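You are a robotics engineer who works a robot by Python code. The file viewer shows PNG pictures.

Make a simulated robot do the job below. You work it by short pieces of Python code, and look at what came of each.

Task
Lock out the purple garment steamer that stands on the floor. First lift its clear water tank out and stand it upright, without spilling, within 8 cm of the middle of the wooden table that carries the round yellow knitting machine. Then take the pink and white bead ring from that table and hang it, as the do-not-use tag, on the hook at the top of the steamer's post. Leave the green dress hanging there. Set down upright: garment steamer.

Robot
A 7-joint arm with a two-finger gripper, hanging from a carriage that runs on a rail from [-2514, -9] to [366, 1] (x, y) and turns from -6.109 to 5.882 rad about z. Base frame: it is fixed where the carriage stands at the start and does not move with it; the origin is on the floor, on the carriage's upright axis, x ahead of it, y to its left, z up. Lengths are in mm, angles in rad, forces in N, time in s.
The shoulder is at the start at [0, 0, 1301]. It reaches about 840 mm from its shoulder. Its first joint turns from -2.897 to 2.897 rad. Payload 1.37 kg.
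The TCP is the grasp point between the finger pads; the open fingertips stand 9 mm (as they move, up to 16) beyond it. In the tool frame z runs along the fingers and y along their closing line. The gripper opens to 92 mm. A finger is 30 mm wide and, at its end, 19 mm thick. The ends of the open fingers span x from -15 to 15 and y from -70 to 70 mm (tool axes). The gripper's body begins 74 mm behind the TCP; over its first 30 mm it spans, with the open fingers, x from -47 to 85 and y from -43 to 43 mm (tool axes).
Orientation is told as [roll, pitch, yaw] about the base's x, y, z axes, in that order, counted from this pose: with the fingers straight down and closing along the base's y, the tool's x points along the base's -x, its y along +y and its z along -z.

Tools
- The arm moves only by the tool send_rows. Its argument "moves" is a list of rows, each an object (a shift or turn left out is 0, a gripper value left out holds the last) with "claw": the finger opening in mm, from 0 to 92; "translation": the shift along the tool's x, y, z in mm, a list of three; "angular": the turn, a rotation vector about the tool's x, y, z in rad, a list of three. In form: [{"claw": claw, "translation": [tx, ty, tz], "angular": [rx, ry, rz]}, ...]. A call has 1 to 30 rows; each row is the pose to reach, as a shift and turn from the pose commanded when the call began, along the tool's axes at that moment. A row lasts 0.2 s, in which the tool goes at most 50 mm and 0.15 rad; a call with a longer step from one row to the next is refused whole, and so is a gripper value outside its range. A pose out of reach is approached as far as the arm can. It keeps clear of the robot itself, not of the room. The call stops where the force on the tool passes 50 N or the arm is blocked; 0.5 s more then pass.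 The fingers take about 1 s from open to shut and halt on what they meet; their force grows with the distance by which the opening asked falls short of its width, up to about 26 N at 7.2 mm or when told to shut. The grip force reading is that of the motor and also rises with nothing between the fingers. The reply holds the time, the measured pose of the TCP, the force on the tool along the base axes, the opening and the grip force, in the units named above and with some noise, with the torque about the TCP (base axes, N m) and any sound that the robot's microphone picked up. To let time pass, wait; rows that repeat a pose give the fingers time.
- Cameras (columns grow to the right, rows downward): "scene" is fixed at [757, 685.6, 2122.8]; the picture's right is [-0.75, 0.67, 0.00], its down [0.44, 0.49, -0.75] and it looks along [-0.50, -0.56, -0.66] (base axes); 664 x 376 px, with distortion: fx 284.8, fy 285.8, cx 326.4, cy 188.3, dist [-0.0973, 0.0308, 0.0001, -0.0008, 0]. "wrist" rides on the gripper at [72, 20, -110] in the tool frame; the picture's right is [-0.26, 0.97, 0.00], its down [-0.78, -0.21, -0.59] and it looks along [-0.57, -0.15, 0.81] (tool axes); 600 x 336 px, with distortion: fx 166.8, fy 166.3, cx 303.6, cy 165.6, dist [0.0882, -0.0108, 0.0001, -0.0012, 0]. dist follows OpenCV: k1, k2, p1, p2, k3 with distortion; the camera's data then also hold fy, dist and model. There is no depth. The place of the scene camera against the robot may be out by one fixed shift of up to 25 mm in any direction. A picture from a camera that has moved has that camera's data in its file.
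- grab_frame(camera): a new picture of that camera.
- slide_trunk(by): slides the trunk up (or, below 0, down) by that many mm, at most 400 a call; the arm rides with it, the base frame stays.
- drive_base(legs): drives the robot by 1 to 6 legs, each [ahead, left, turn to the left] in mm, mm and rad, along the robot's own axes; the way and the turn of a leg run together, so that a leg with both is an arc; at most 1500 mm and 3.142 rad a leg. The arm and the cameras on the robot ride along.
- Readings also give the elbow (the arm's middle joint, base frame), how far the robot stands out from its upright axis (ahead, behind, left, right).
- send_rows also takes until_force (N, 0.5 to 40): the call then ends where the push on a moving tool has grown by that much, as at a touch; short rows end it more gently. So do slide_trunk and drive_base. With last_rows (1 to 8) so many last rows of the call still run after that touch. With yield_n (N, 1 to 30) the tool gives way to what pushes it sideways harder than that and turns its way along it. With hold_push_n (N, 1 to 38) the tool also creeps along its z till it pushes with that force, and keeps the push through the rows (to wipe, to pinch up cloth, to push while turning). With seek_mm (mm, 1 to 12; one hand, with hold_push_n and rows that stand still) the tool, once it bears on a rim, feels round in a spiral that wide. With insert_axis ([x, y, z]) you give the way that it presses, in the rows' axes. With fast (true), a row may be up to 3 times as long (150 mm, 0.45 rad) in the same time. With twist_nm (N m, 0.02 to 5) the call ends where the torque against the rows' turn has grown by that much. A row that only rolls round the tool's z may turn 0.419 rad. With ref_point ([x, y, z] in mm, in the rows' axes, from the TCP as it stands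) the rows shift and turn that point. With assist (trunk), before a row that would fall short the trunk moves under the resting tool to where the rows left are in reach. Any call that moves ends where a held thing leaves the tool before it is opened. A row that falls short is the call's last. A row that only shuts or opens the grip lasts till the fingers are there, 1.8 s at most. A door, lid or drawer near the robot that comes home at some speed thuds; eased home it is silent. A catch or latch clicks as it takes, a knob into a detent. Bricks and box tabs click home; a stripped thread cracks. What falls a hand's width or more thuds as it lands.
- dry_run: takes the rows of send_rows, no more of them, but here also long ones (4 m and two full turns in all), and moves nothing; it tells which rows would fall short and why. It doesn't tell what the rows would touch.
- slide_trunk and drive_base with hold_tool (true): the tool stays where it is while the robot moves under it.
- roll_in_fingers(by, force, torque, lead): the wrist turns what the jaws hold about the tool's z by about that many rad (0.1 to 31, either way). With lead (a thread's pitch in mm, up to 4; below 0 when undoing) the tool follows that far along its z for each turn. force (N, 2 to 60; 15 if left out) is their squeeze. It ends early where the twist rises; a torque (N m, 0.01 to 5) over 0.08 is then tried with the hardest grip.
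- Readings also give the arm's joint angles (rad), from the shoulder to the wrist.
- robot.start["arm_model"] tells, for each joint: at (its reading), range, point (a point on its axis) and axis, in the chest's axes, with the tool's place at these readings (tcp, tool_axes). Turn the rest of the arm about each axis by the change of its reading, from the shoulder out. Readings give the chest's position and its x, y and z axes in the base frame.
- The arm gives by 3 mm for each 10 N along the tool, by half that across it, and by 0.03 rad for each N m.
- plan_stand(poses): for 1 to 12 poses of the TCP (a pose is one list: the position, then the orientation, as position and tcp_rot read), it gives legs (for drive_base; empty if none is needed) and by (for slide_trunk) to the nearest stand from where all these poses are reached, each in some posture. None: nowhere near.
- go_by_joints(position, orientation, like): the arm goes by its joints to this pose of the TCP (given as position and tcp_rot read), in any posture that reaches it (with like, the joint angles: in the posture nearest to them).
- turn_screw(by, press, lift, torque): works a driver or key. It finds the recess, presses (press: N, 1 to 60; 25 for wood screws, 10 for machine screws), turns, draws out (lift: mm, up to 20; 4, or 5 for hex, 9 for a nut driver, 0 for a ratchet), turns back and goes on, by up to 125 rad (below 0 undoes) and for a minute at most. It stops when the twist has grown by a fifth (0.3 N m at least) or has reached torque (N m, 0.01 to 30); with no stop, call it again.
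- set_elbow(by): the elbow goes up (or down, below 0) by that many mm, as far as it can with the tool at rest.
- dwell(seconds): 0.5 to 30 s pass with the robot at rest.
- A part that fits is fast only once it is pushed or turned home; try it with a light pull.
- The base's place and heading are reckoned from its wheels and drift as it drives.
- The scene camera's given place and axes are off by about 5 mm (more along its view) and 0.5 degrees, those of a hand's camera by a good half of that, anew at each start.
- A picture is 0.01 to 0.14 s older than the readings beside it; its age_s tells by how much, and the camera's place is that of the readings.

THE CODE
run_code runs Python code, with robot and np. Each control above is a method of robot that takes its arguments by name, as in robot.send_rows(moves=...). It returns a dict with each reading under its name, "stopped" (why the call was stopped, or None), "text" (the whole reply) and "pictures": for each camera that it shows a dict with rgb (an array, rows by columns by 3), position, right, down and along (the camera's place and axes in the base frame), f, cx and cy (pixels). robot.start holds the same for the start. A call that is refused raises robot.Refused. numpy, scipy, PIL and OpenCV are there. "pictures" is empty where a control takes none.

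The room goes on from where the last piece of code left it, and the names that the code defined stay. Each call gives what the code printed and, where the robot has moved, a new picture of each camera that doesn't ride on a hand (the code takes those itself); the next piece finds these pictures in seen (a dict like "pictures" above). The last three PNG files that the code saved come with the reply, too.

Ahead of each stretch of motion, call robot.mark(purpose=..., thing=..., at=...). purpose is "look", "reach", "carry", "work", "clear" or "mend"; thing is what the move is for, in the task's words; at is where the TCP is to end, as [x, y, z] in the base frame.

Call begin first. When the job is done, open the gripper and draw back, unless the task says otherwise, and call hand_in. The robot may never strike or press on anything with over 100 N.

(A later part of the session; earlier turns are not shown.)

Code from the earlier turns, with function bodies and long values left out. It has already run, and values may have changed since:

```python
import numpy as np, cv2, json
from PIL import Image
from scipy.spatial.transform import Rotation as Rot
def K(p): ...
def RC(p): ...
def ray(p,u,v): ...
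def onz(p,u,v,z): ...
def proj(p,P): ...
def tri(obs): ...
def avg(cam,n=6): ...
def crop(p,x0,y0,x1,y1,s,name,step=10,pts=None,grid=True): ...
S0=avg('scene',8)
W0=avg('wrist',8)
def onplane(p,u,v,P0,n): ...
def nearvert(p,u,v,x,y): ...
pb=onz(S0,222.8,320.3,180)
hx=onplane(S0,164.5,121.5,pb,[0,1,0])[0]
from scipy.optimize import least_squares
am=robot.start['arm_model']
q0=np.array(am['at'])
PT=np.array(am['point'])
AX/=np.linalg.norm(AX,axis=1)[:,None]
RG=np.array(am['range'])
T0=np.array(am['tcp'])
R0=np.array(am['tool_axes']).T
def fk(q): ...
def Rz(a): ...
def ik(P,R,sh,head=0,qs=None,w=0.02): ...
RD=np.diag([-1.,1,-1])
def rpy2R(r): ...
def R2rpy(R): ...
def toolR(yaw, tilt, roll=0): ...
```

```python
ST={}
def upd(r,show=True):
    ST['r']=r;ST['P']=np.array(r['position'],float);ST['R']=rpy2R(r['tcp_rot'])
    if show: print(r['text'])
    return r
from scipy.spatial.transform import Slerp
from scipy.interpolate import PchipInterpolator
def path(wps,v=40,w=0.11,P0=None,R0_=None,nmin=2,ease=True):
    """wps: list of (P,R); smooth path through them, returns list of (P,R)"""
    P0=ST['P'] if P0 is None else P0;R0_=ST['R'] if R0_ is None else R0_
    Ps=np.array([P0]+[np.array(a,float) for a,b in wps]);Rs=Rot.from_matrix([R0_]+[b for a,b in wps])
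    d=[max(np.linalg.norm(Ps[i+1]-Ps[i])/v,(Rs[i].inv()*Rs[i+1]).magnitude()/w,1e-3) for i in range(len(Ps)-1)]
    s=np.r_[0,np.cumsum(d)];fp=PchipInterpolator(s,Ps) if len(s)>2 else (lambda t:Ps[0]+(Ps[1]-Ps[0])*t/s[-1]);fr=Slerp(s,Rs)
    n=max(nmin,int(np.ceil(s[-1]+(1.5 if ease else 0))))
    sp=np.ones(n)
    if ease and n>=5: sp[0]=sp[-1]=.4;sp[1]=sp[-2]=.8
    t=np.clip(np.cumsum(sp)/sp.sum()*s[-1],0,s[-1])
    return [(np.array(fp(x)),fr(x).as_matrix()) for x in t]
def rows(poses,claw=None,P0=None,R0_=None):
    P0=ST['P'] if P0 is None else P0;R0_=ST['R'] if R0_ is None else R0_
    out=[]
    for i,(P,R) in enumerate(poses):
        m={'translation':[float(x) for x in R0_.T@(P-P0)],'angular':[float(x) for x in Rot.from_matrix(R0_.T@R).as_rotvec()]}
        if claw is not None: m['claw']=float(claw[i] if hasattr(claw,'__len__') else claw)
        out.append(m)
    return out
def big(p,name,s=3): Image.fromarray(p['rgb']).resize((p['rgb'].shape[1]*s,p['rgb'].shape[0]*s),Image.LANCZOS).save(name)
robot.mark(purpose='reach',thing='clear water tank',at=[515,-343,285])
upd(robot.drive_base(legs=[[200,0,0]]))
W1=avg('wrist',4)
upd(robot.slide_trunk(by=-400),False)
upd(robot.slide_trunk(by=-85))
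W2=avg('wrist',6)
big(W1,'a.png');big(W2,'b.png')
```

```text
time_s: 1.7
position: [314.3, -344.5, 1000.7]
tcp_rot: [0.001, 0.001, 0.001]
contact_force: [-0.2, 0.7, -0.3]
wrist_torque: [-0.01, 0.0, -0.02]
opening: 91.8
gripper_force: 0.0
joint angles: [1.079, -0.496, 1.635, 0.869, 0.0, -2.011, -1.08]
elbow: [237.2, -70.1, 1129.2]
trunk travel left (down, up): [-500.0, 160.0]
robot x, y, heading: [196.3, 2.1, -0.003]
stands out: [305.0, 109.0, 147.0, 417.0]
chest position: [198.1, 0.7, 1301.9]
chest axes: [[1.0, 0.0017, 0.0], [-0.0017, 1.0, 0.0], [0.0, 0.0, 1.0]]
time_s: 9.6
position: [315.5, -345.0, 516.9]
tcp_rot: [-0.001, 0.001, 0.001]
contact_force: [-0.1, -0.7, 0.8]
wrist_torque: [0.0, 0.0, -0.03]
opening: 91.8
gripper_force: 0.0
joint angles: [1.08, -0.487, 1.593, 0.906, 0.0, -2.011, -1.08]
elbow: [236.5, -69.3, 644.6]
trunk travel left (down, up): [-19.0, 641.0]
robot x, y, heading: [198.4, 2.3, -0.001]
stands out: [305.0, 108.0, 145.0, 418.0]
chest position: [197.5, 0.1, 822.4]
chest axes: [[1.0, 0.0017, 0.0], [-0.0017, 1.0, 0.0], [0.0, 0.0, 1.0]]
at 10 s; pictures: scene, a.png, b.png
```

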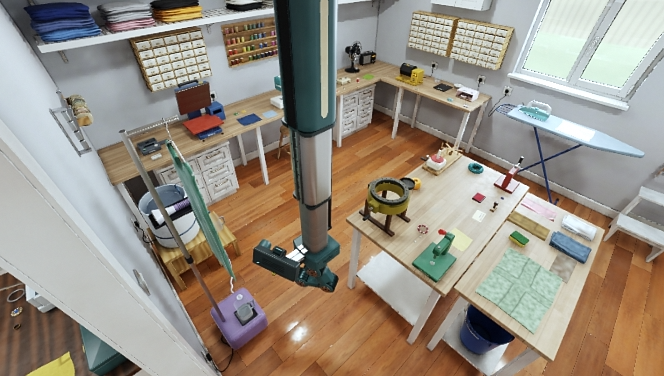

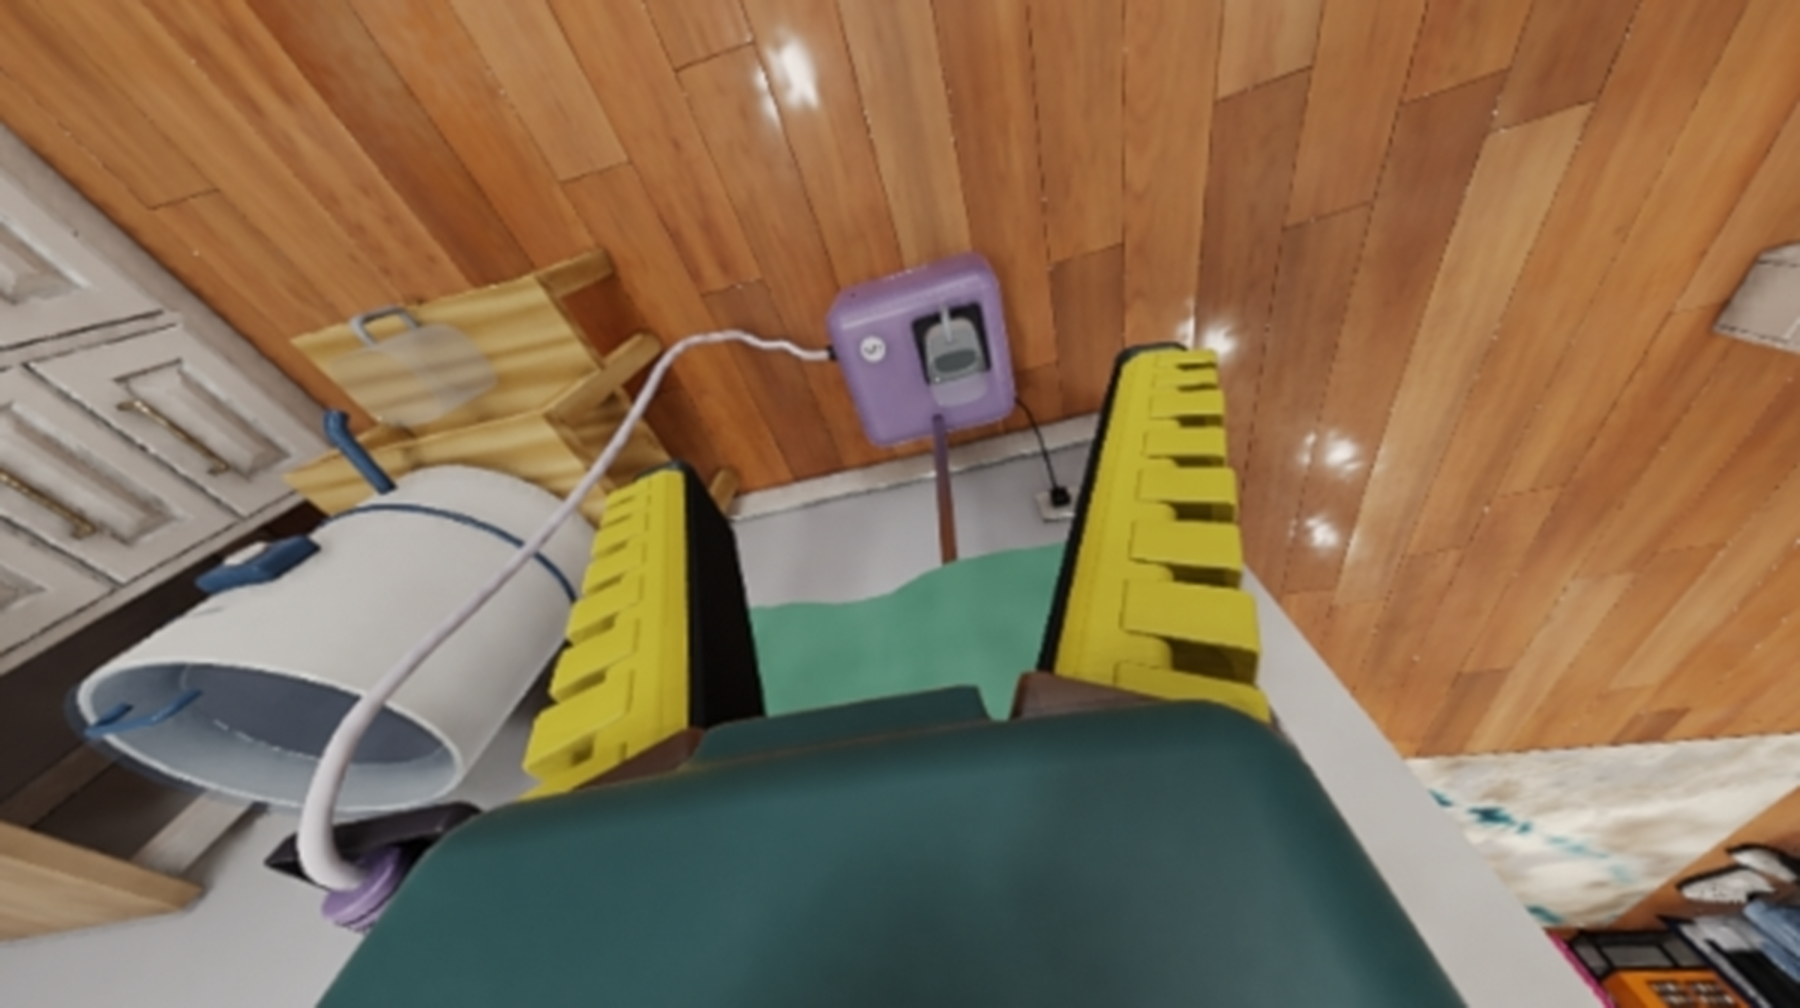

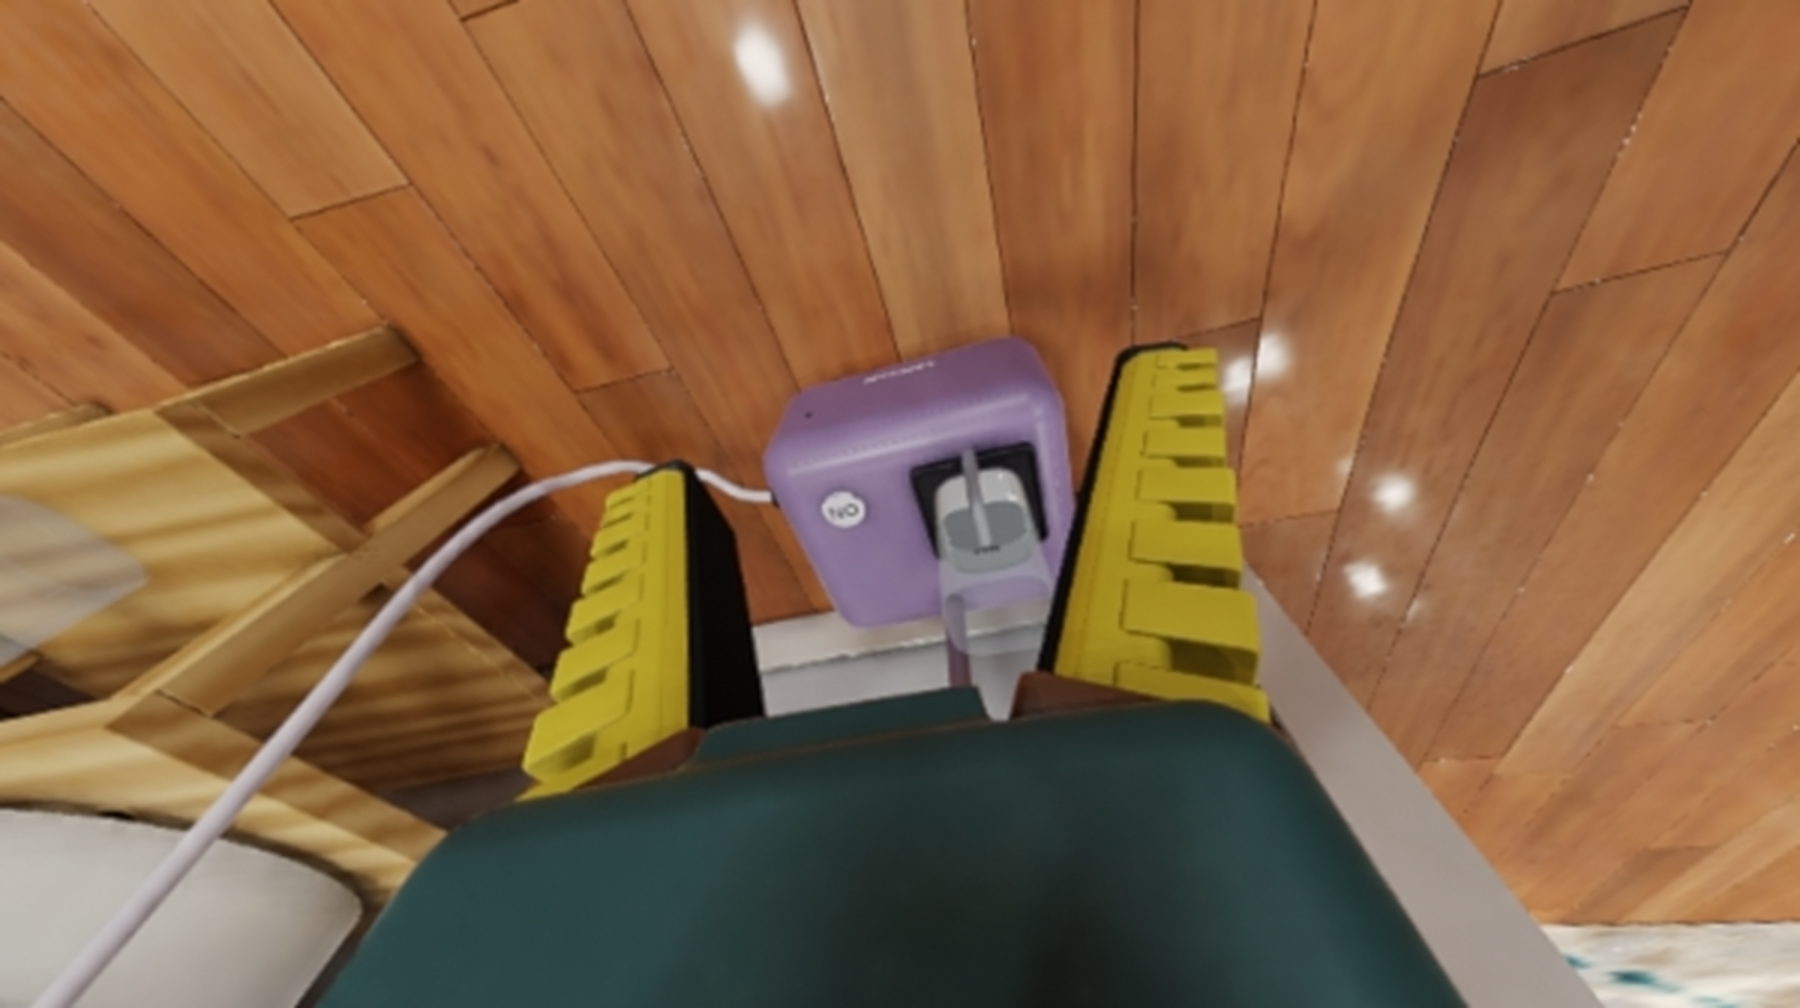

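```python
W2=avg('wrist',12);S1=avg('scene',12)
crop(W2,290,135,365,230,12,'a.png')
crop(W1,295,92,340,142,20,'b.png')
crop(S1,228,290,262,330,26,'c.png',step=5)
print(W2['position'],W1['position'])
```

```text
[ 242.9 -326.4  625.3] [ 240.8 -327.3 1109. ]
at 10 s; pictures: a.png, b.png, c.png
```

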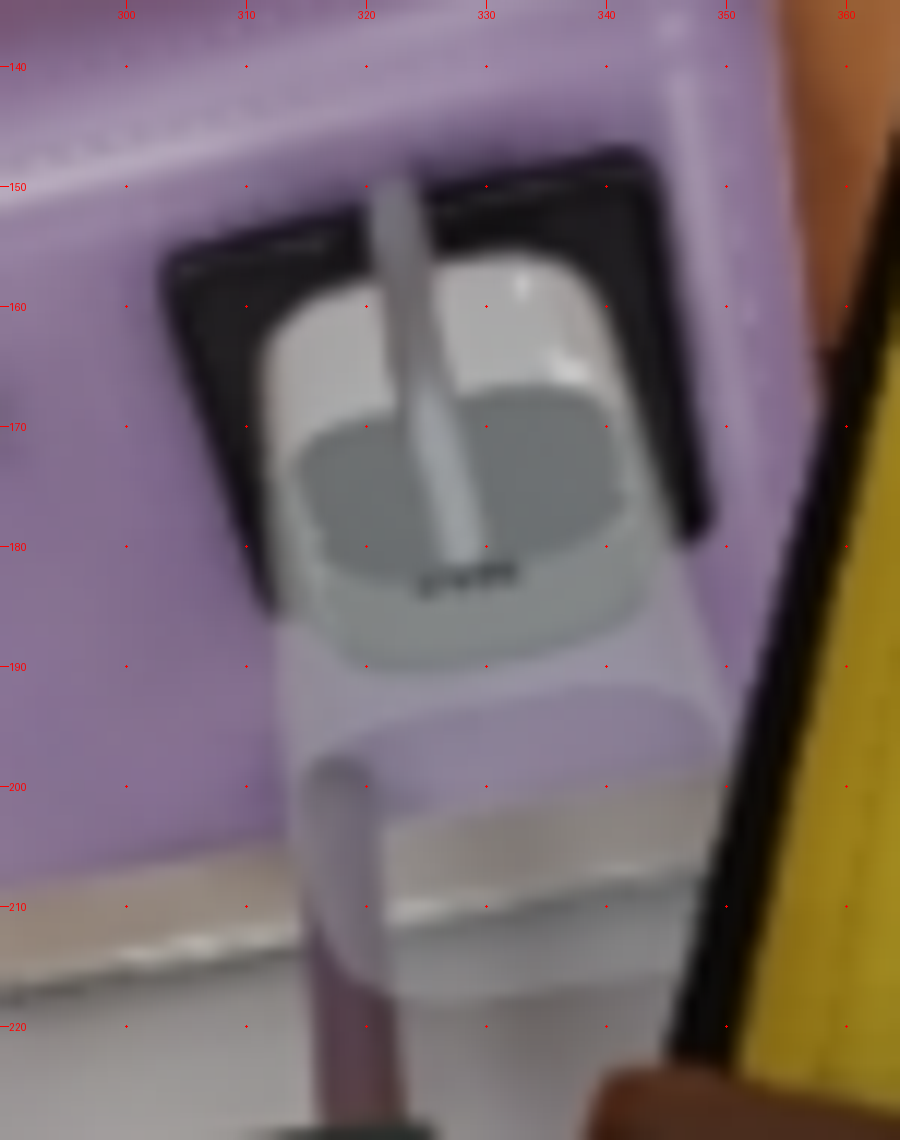

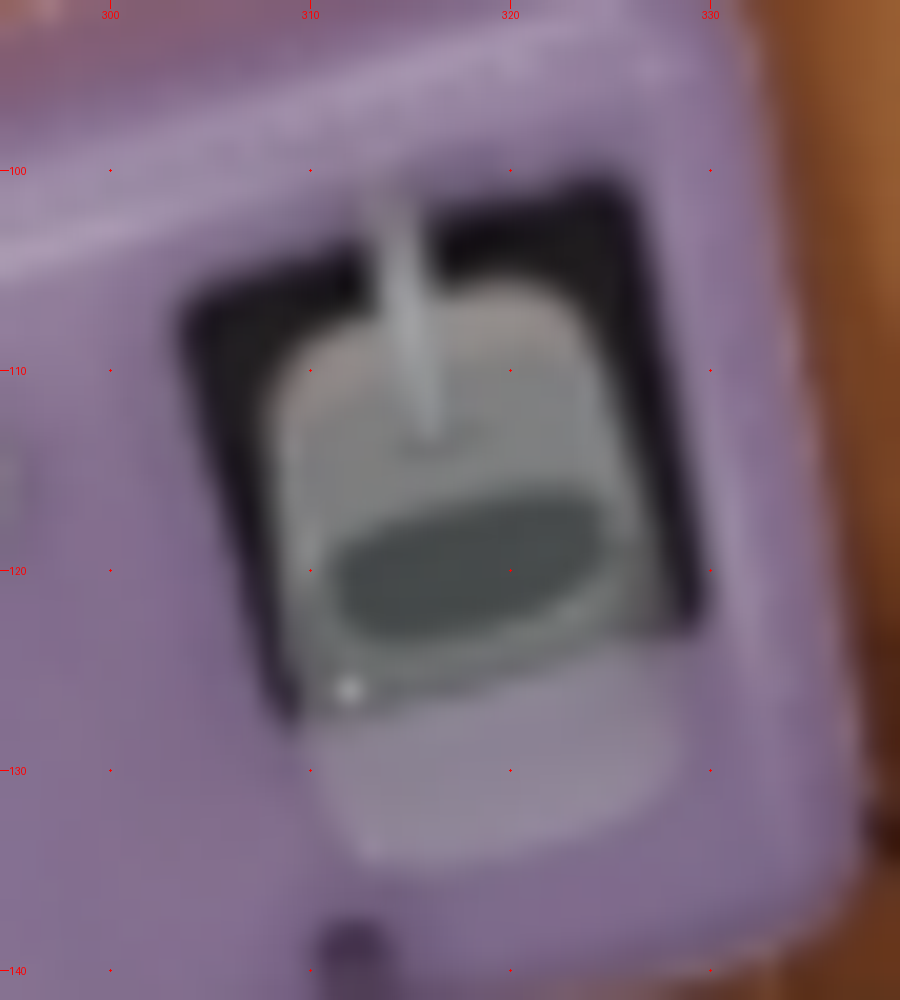

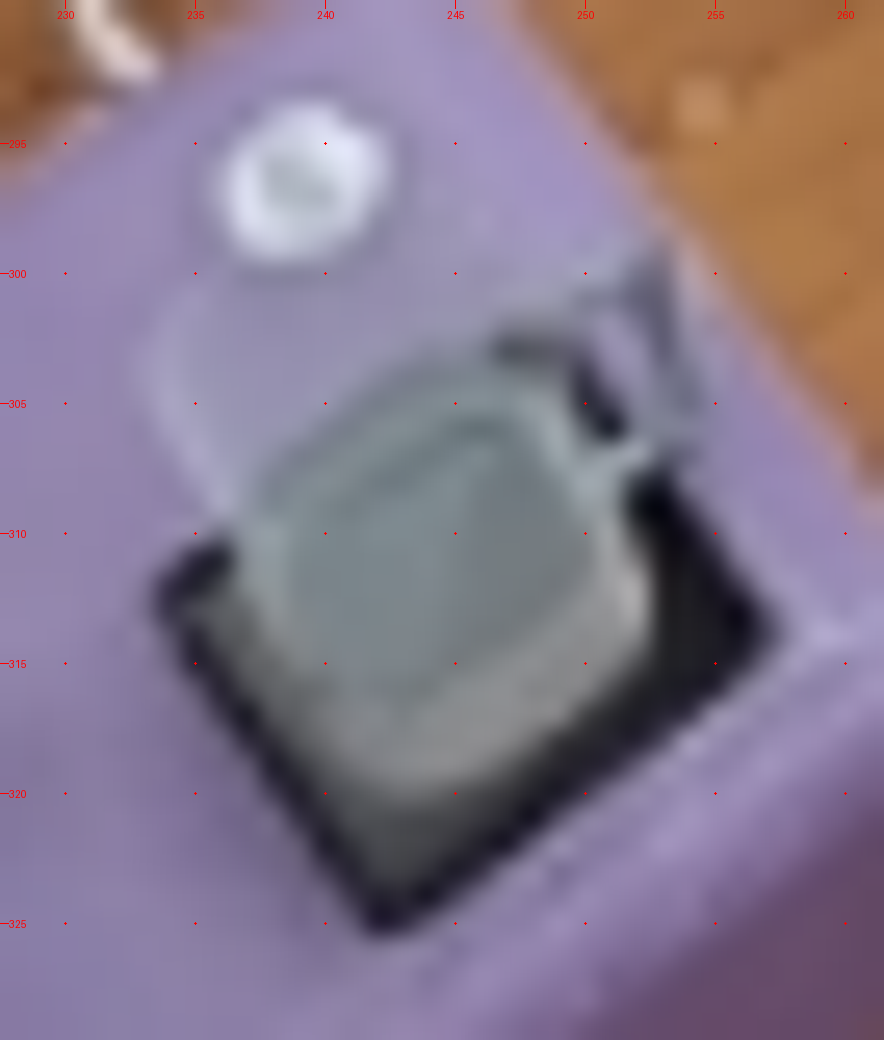

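```python
D={'knob':[(W0,300.8,146.2),(W1,290.6,116),(W2,280.8,169.7),(S1,239.1,296.5)],
'sock-x+y':[(W0,332.4,134.3),(W1,325.8,100.3),(W2,344,146.8),(S1,257.7,313.8)],
'sock-x-y':[(W0,312.3,139.2),(W1,303.2,106.5),(W2,302.6,155.8)],
'sock+x+y':[(W0,335.7,152),(W1,330,123),(W2,349.2,179.5),(S1,242.2,325.8)],
'max':[(W0,324.3,148.8),(W1,316.4,113.3),(W2,328.4,182.7)],
'rimfar':[(W0,328,166.3),(W1,320,134),(W2,334,216.8)],
'handle top outer':[(W1,314.7,105),(W2,325.3,167),(S1,252.7,299.3)],
'handle bot outer':[(W1,313.8,100.5),(W2,322.3,149.3),(S1,254.2,306)],
}
for n,o in D.items():
    w=[a for a in o if a[0] is not S1]
    X,e=tri(w); print(n,X,e,'| all',tri(o), (proj(S1,X)[0], [a[1:] for a in o if a[0] is S1]))
print(onz(W2,311.3,165,230),onz(W2,340,161,230))
```

```text
knob [ 532.24  -479.096  208.236] [0.7, 0.2, 0.6] | all (array([ 549.721, -488.079,  180.253]), [4.9, 8.7, 2.2, 11.0]) (array([242.519, 294.287]), [(239.1, 296.5)])
sock-x+y [ 502.209 -278.644  209.28 ] [0.6, 0.9, 1.3] | all (array([ 515.041, -280.043,  190.251]), [3.2, 7.2, 5.0, 13.8]) (array([260.919, 311.741]), [(257.7, 313.8)])
sock-x-y [ 502.636 -399.666  206.636] [1.4, 0.5, 0.9] | all (array([ 502.636, -399.666,  206.636]), [1.4, 0.5, 0.9]) (array([251.769, 299.647]), [])
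sock+x+y [ 625.894 -278.058  212.693] [0.6, 0.7, 1.2] | all (array([ 642.919, -278.582,  191.597]), [2.8, 7.4, 4.4, 10.6]) (array([245.392, 323.066]), [(242.2, 325.8)])
max [ 511.32  -339.398  333.569] [1.5, 1.0, 0.6] | all (array([ 511.32 , -339.398,  333.569]), [1.5, 1.0, 0.6]) (array([251.906, 297.686]), [])
rimfar [ 608.363 -343.279  358.266] [4.5, 2.6, 2.6] | all (array([ 608.363, -343.279,  358.266]), [4.5, 2.6, 2.6]) (array([238.161, 304.421]), [])
handle top outer [ 478.243 -338.054  314.791] [0.1, 0.1] | all (array([ 497.697, -342.484,  288.021]), [11.7, 3.6, 12.7]) (array([256.676, 296.219]), [(252.7, 299.3)])
handle bot outer [ 481.503 -338.335  228.902] [0.6, 0.6] | all (array([ 502.746, -343.37 ,  194.015]), [12.0, 4.6, 14.3]) (array([258.349, 302.453]), [(254.2, 306)])
[ 524.641 -379.206  230.   ] [ 532.332 -296.591  230.   ]
at 10 s; pictures: none, as the robot has not moved
```

```python
RG1=toolR(0,np.radians(48))
G=np.array([490,-338,285.]);pre=G-70*RG1[:,2]
ps=path([(pre,RG1)],v=35,w=0.11)
mv=rows(ps,claw=np.linspace(88,50,len(ps)))
d=robot.dry_run(moves=mv);print(d['text'])
robot.mark(purpose='reach',thing='clear water tank',at=list(G))
upd(robot.send_rows(moves=mv))
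W3=avg('wrist',10);big(W3,'a.png');print(W3['position'])
```

```text
every row is in reach
time_s: 12.0
position: [435.5, -336.9, 330.0]
tcp_rot: [0.006, -0.837, -0.008]
contact_force: [-0.1, 0.3, -0.1]
wrist_torque: [0.02, 0.0, 0.0]
opening: 50.9
gripper_force: 2.2
joint angles: [1.239, -0.433, 1.103, 0.826, 0.824, -1.276, -1.395]
elbow: [218.6, -57.7, 581.3]
joints allow a turn about the tool's z of: [4.538, -1.571]
trunk travel left (down, up): [-19.0, 641.0]
robot x, y, heading: [198.4, 2.3, -0.001]
stands out: [305.0, 94.0, 142.0, 385.0]
chest position: [197.4, 0.1, 822.4]
chest axes: [[1.0, 0.0017, 0.0], [-0.0017, 1.0, 0.0], [0.0, 0.0, 1.0]]
[ 306.4 -318.3  350.1]
at 12 s; pictures: scene, a.png
```

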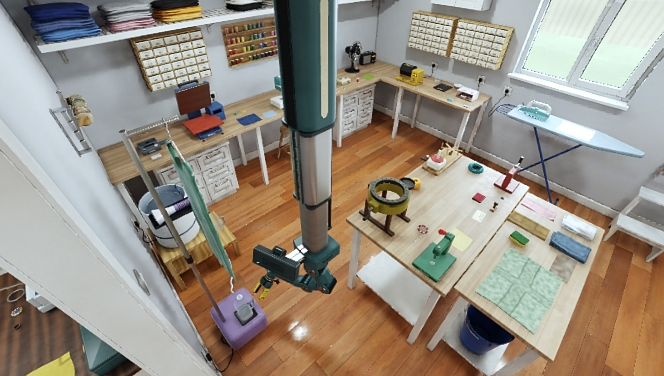

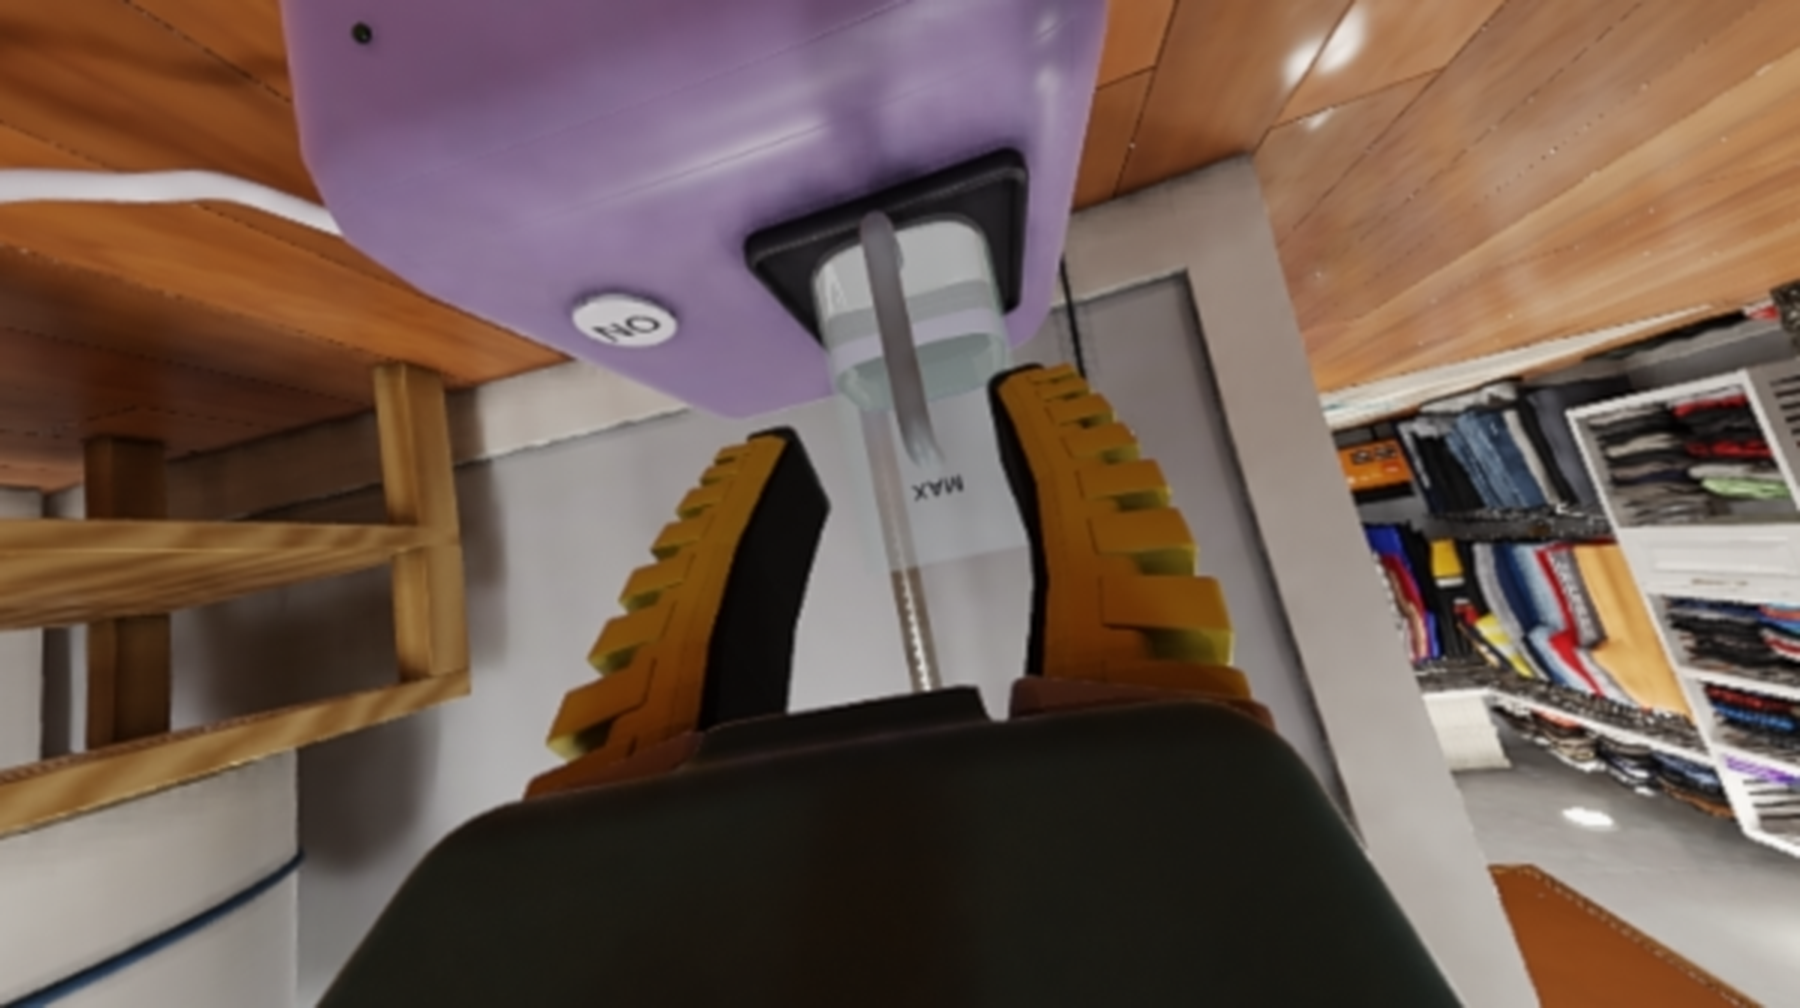

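```python
crop(W3,240,40,360,200,7,'a.png')
D={'knob':[(W1,290.6,116),(W2,280.8,169.7),(W3,208.3,107.3)],
'max':[(W1,316.4,113.3),(W2,328.4,182.7),(W3,312.3,162.5)],
'hbot':[(W2,322.3,149.3),(W3,291.3,70.3)],
}
for n,o in D.items(): print(n,tri(o))
for x in (478,484):
  print([onplane(W3,u,v,[x,0,0],[1,0,0]) for u,v in [(291.5,70),(293,85),(297,105),(301,125),(304.5,143),(306,152)]])
print([onplane(W3,u,v,[530,0,0],[1,0,0]) for u,v in [(273,105),(333.5,98),(296,189),(340,181)]])
# the fingers in tool axes
def tool(P): return ST['R'].T@(np.array(P)-ST['P'])
print('left finger',[tool(onplane(W3,u,v,ST['P']+15*ST['R'][:,0],ST['R'][:,0])) for u,v in [(263,143),(244,186),(233,240)]])
print('left finger far',[tool(onplane(W3,u,v,ST['P']-15*ST['R'][:,0],ST['R'][:,0])) for u,v in [(276,169),(265,205),(262,235)]])
print('right finger',[tool(onplane(W3,u,v,ST['P']+15*ST['R'][:,0],ST['R'][:,0])) for u,v in [(331,126),(347,170),(348,222)]])
```

```text
knob (array([ 534.63 , -480.963,  202.599]), [0.8, 1.8, 1.7])
max (array([ 516.07 , -339.292,  324.258]), [1.9, 2.5, 1.4])
hbot (array([ 489.258, -338.732,  215.857]), [0.6, 0.6])
[array([ 478.   , -337.756,  223.761]), array([ 478.   , -339.463,  240.4  ]), array([ 478.   , -339.598,  263.193]), array([ 478.   , -339.738,  285.785]), array([ 478.   , -339.973,  305.812]), array([ 478.   , -340.352,  315.631])]
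[array([ 484.   , -338.436,  219.344]), array([ 484.   , -340.203,  236.565]), array([ 484.   , -340.342,  260.155]), array([ 484.   , -340.487,  283.536]), array([ 484.   , -340.731,  304.263]), array([ 484.   , -341.123,  314.426])]
[array([ 530.   , -380.141,  227.188]), array([ 530.   , -295.587,  241.787]), array([ 530.   , -370.743,  351.986]), array([ 530.   , -311.142,  352.979])]
left finger [array([ 15.   , -32.49 ,  16.144]), array([ 15.   , -33.297, -36.323]), array([ 15.   , -27.139, -70.256])]
left finger far [array([-15.   , -32.543,  17.97 ]), array([-15.   , -34.894, -25.497]), array([-15.   , -31.78 , -49.746])]
right finger [array([15.   , 25.328, 16.374]), array([ 15.   ,  26.031, -40.997]), array([ 15.   ,  20.065, -70.783])]
at 12 s; pictures: a.png
```

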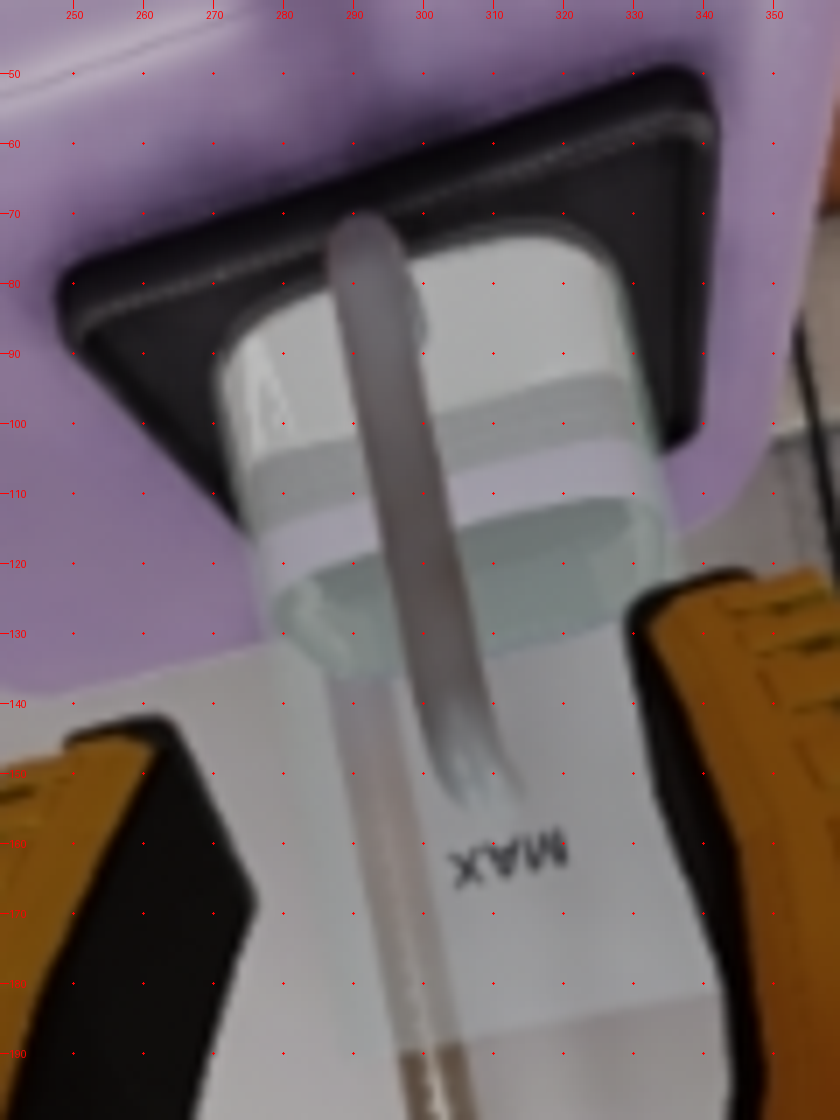

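```python
RG1=toolR(0,np.radians(42))
G=np.array([491,-337,285.])
ps=path([(G,RG1)],v=18,w=0.05)
mv=rows(ps,claw=np.linspace(48,36,len(ps)))
robot.mark(purpose='reach',thing='clear water tank',at=list(G))
r=upd(robot.send_rows(moves=mv))
W4=avg('wrist',6);big(W4,'a.png');print(W4['position'])
print([onplane(W4,u,v,[487,0,0],[1,0,0]) for u,v in [(291.5,70)]])
```

```text
time_s: 13.7
position: [493.5, -339.8, 286.5]
tcp_rot: [-0.001, -0.738, 0.007]
contact_force: [0.1, -0.5, 0.1]
wrist_torque: [0.06, 0.02, 0.02]
opening: 36.8
gripper_force: 2.5
joint angles: [1.045, -0.243, 0.963, 0.689, 0.71, -1.107, -1.281]
elbow: [246.1, -78.6, 573.3]
joints allow a turn about the tool's z of: [4.363, -1.745]
trunk travel left (down, up): [-19.0, 641.0]
robot x, y, heading: [198.4, 2.3, -0.001]
stands out: [317.0, 95.0, 128.0, 385.0]
chest position: [198.1, 1.0, 817.1]
chest axes: [[1.0, 0.0017, -0.0001], [-0.0017, 1.0, -0.0001], [0.0001, 0.0001, 1.0]]
[ 364.3 -320.7  318.6]
[array([ 487.   , -334.914,  208.023])]
at 14 s; pictures: scene, a.png
```

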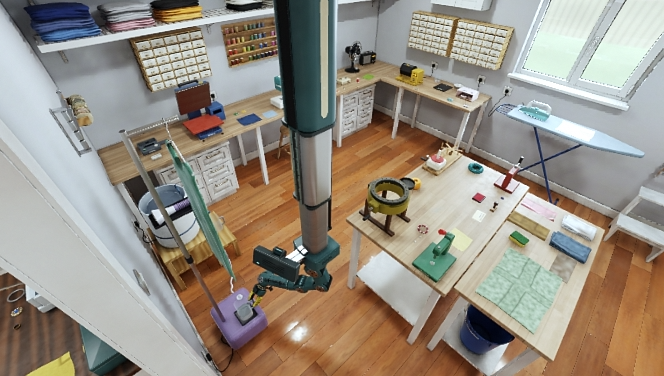

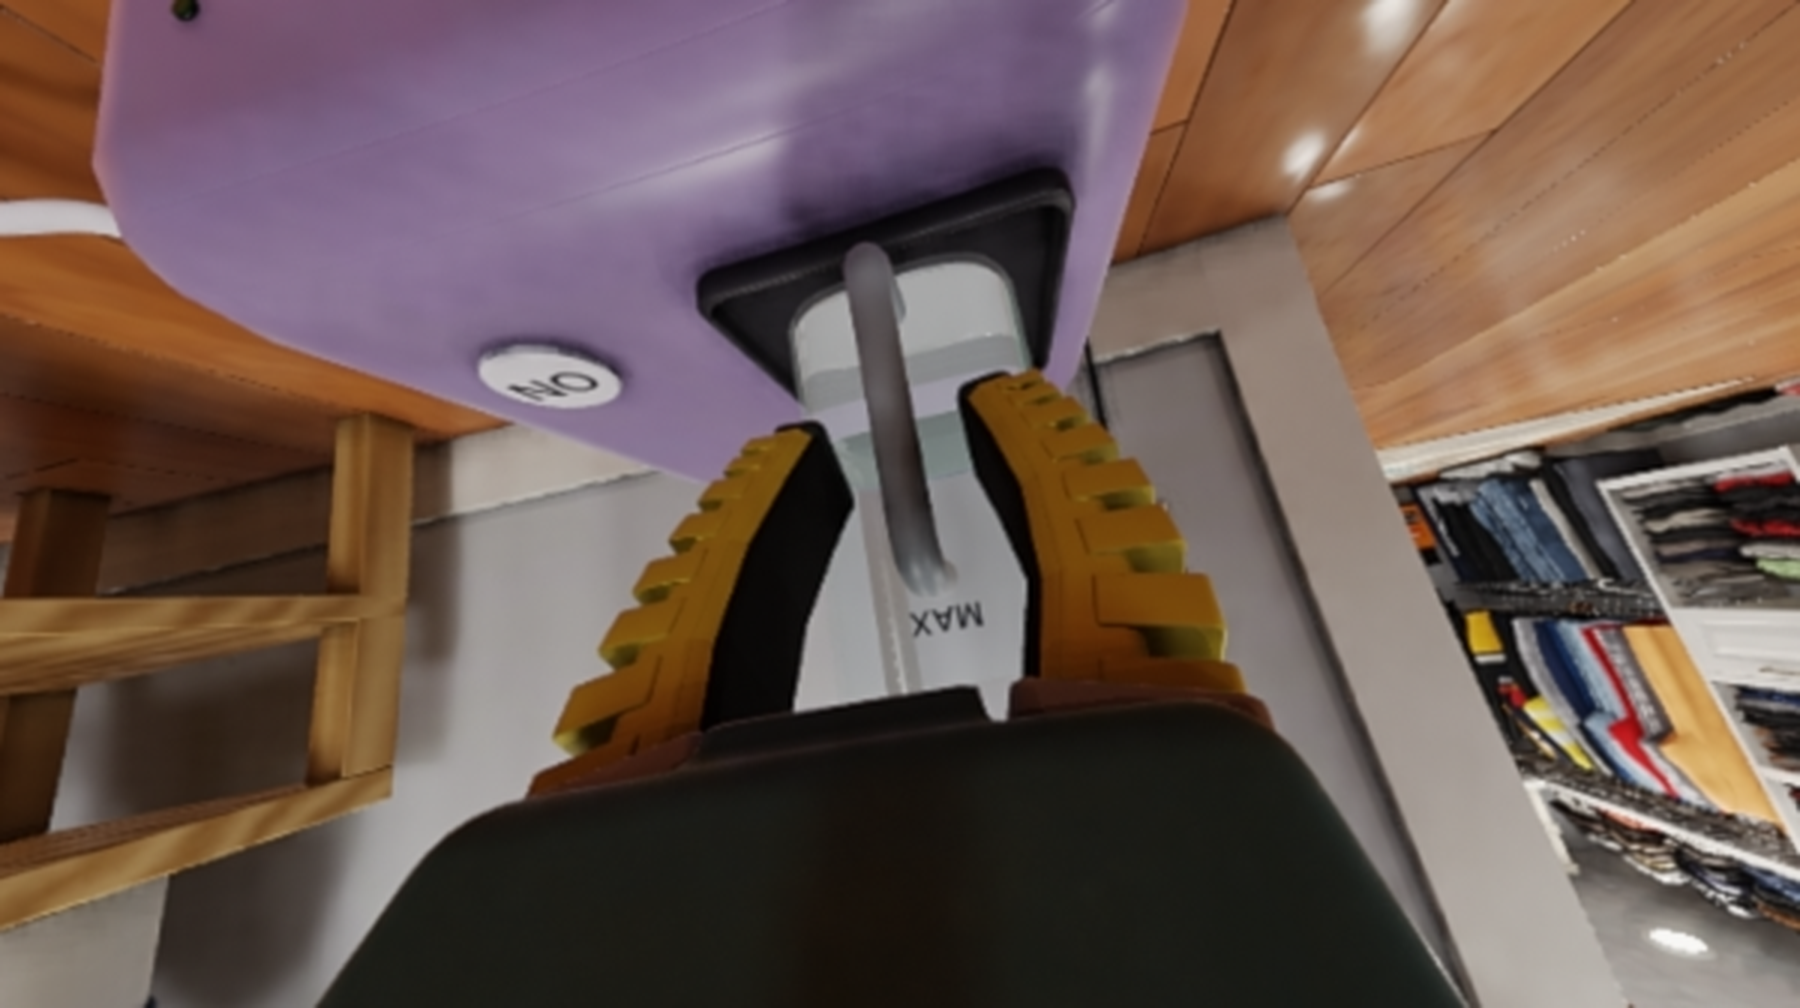

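```python
print('max',tri([(W2,328.4,182.7),(W3,312.3,162.5),(W4,315.3,206)]))
print('hbot',tri([(W2,322.3,149.3),(W3,291.3,70.3),(W4,287,80.5)]))
print([tool(onplane(W4,u,v,[487,0,0],[1,0,0])) for u,v in [(289,95),(295,130),(300,160),(304,180),(308,195)]])
r=upd(robot.send_rows(moves=[{'claw':0},{'claw':0}]))
W5=avg('wrist',6);big(W5,'a.png')
```

```text
max (array([ 520.614, -340.213,  322.791]), [0.9, 0.4, 0.6])
hbot (array([ 489.158, -339.353,  215.4  ]), [1.3, 0.3, 1.4])
[array([43.031, -0.972, 37.646]), array([21.906, -1.297, 14.414]), array([ 4.999, -1.644, -4.18 ]), array([ -5.655,  -1.351, -15.892]), array([-13.34 ,  -0.406, -24.333])]
time_s: 14.6
position: [492.2, -338.1, 288.2]
tcp_rot: [-0.001, -0.738, 0.009]
contact_force: [-1.4, 1.2, 4.0]
mean force: [-0.98, 0.25, 1.64]
wrist_torque: [-0.03, 0.01, 0.06]
opening: 3.0
gripper_force: 27.2
joint angles: [1.044, -0.248, 0.969, 0.695, 0.709, -1.107, -1.278]
elbow: [243.0, -76.6, 573.1]
joints allow a turn about the tool's z of: [4.363, -1.745]
trunk travel left (down, up): [-19.0, 641.0]
robot x, y, heading: [198.4, 2.3, -0.001]
stands out: [316.0, 96.0, 128.0, 382.0]
chest position: [197.8, 1.2, 817.2]
chest axes: [[1.0, 0.0017, -0.0003], [-0.0017, 1.0, 0.0001], [0.0003, -0.0001, 1.0]]
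at 15 s; pictures: scene, a.png
```

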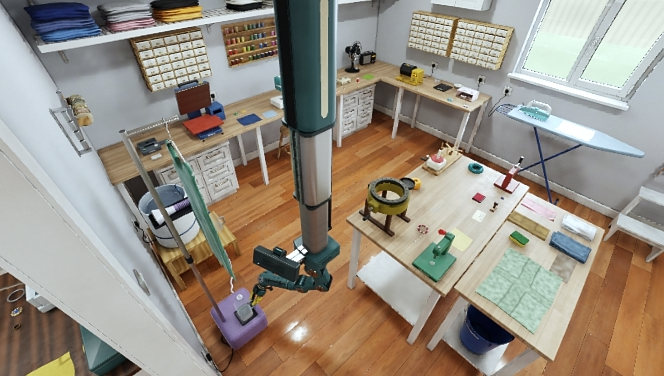

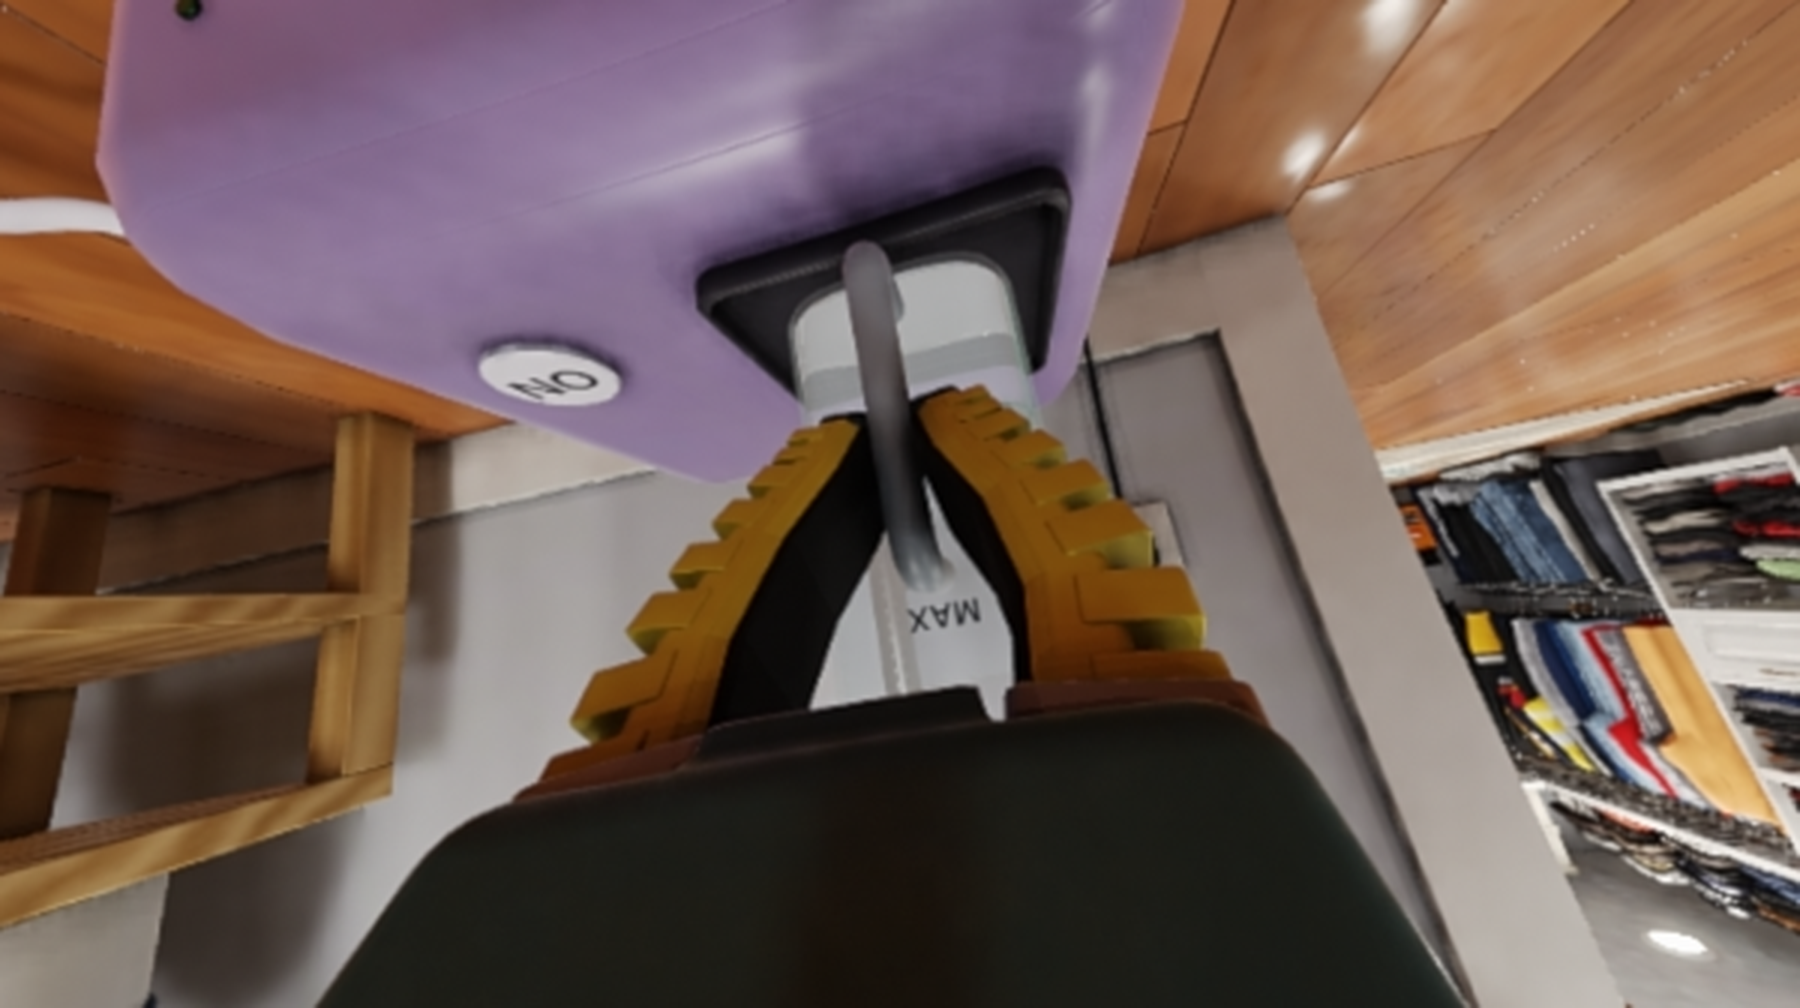

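```python
crop(W5,225,110,365,250,8,'a.png')
Xp=ST['R'][:,0]
print('left near',[tool(onplane(W5,u,v,ST['P']+15*Xp,Xp)) for u,v in [(286,141),(258,186),(243,214),(236,240)]])
print('left far',[tool(onplane(W5,u,v,ST['P']-15*Xp,Xp)) for u,v in [(294,177),(279,206),(270,235)]])
print('right near',[tool(onplane(W5,u,v,ST['P']+15*Xp,Xp)) for u,v in [(304,135),(326,165),(341,196),(343,224)]])
print('right far',[tool(onplane(W5,u,v,ST['P']-15*Xp,Xp)) for u,v in [(309,161),(329,193),(337,211)]])
```

```text
left near [array([ 15.   , -12.402,  12.03 ]), array([ 15.   , -25.023, -37.837]), array([ 15.   , -28.194, -56.788]), array([ 15.   , -26.867, -70.139])]
left far [array([-15.   , -14.338,   1.471]), array([-15.   , -24.257, -28.3  ]), array([-15.   , -27.207, -50.292])]
right near [array([15.   ,  2.79 , 14.895]), array([ 15.  ,  15.89, -31.72]), array([ 15.   ,  19.903, -57.039]), array([ 15.   ,  18.051, -71.   ])]
right far [array([-15.   ,  -0.386,  20.795]), array([-15.   ,  13.114, -24.859]), array([-15.   ,  16.098, -41.242])]
at 15 s; pictures: a.png
```

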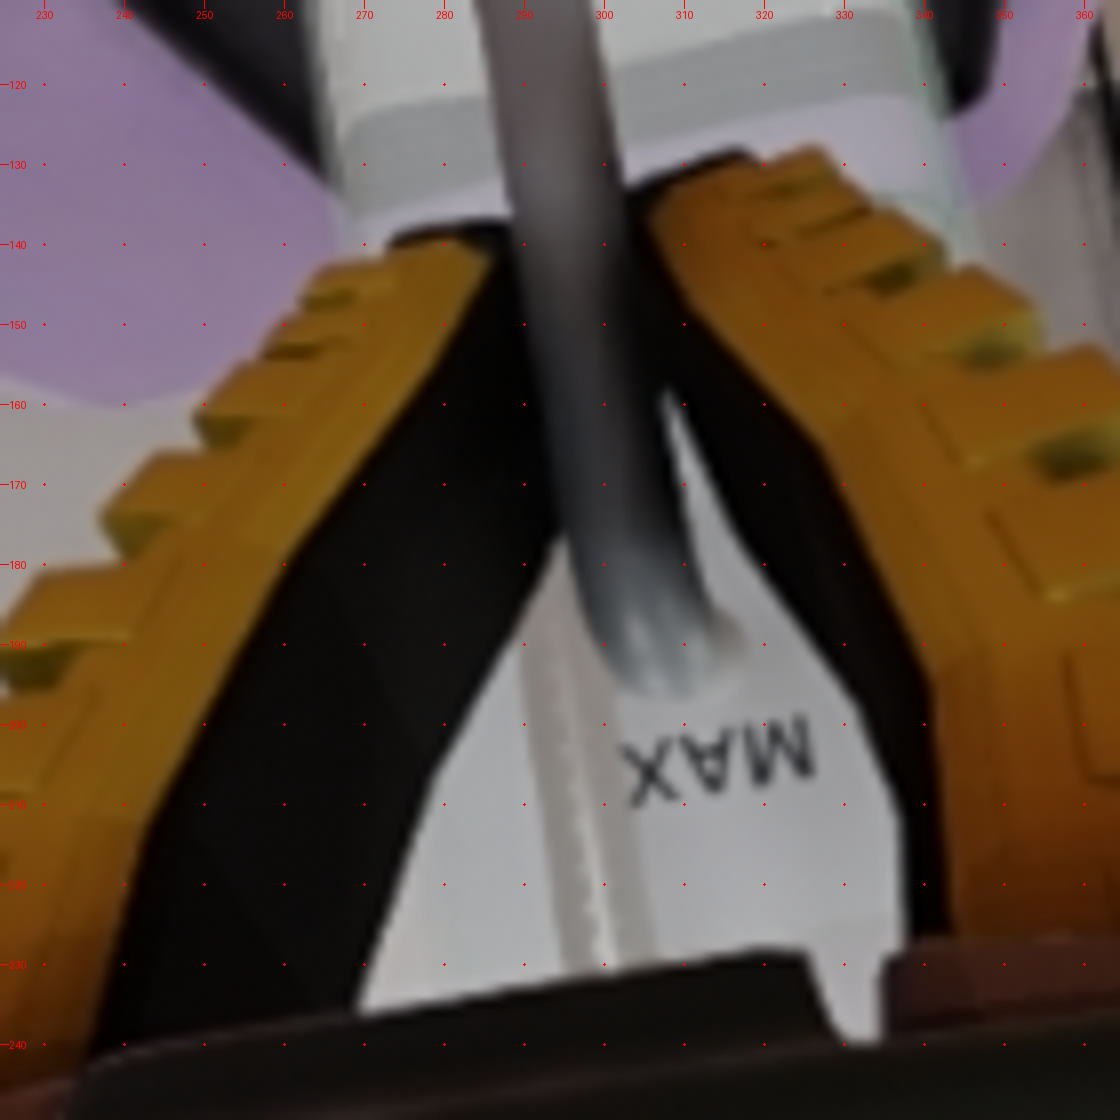

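```python
print('tank bottom',[onplane(p,u,v,[520,0,0],[1,0,0]) for p,u,v in [(W3,303,75),(W4,303,88)]])
print('water',[onplane(p,u,v,[522,0,0],[1,0,0]) for p,u,v in [(W3,306,113),(W4,308,139)]])
print('rim',[onplane(p,u,v,[520,0,0],[1,0,0]) for p,u,v in [(W3,318,185)]])
print('handle top',[onplane(W4,308,197,[x,0,0],[1,0,0]) for x in (490,515)])
for tilt in (80,83,86):
    for sh in (801,817):
        q,e,pts=ik([481,-338,282],toolR(0,np.radians(tilt),np.pi),[198,0,sh],qs=[1.2,0,.5,.7,1.4,-1.1,1.3])
        print(tilt,sh,q,round(e,1))
def Rroll(tilt,roll): return toolR(0,np.radians(tilt),roll)
wps=[([468,-338,300],Rroll(50,0.0)),([440,-338,300],Rroll(62,0.5)),([436,-338,294],Rroll(74,1.8)),([440,-338,286],Rroll(83,np.pi))]
ps=path(wps,v=20,w=0.135);print(len(ps))
d=robot.dry_run(moves=rows(ps)[:30]);print(d['text'])
```

```text
tank bottom [array([ 520.   , -328.735,  204.424]), array([ 520.   , -330.418,  202.518])]
water [array([ 522.   , -335.349,  255.049]), array([ 522.   , -335.62 ,  257.513])]
rim [array([ 520.   , -339.276,  352.429])]
handle top [array([ 490.   , -340.975,  314.797]), array([ 515.   , -345.007,  314.04 ])]
80 801 [ 1.371  0.068  0.422  0.668  1.487 -1.319  1.187] 0.0
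80 817 [ 1.374  0.184  0.297  0.602  1.506 -1.316  1.107] 0.0
83 801 [ 1.385  0.145  0.336  0.625  1.543 -1.351  1.121] 0.0
83 817 [ 1.389  0.299  0.159  0.558  1.562 -1.352  1.028] 0.0
86 801 [ 1.398  0.247  0.219  0.579  1.597 -1.386  1.048] 0.0
86 817 [ 1.402  0.583 -0.219  0.538  1.62  -1.394  0.903] 0.4
27
would fall short: row 27 (row 27: the arm is stretched; short by 2.0 mm and 5.498 rad; another posture of the arm reaches the last pose; with assist the robot looks for a place from which the rows are in reach)
at 15 s; pictures: scene
```

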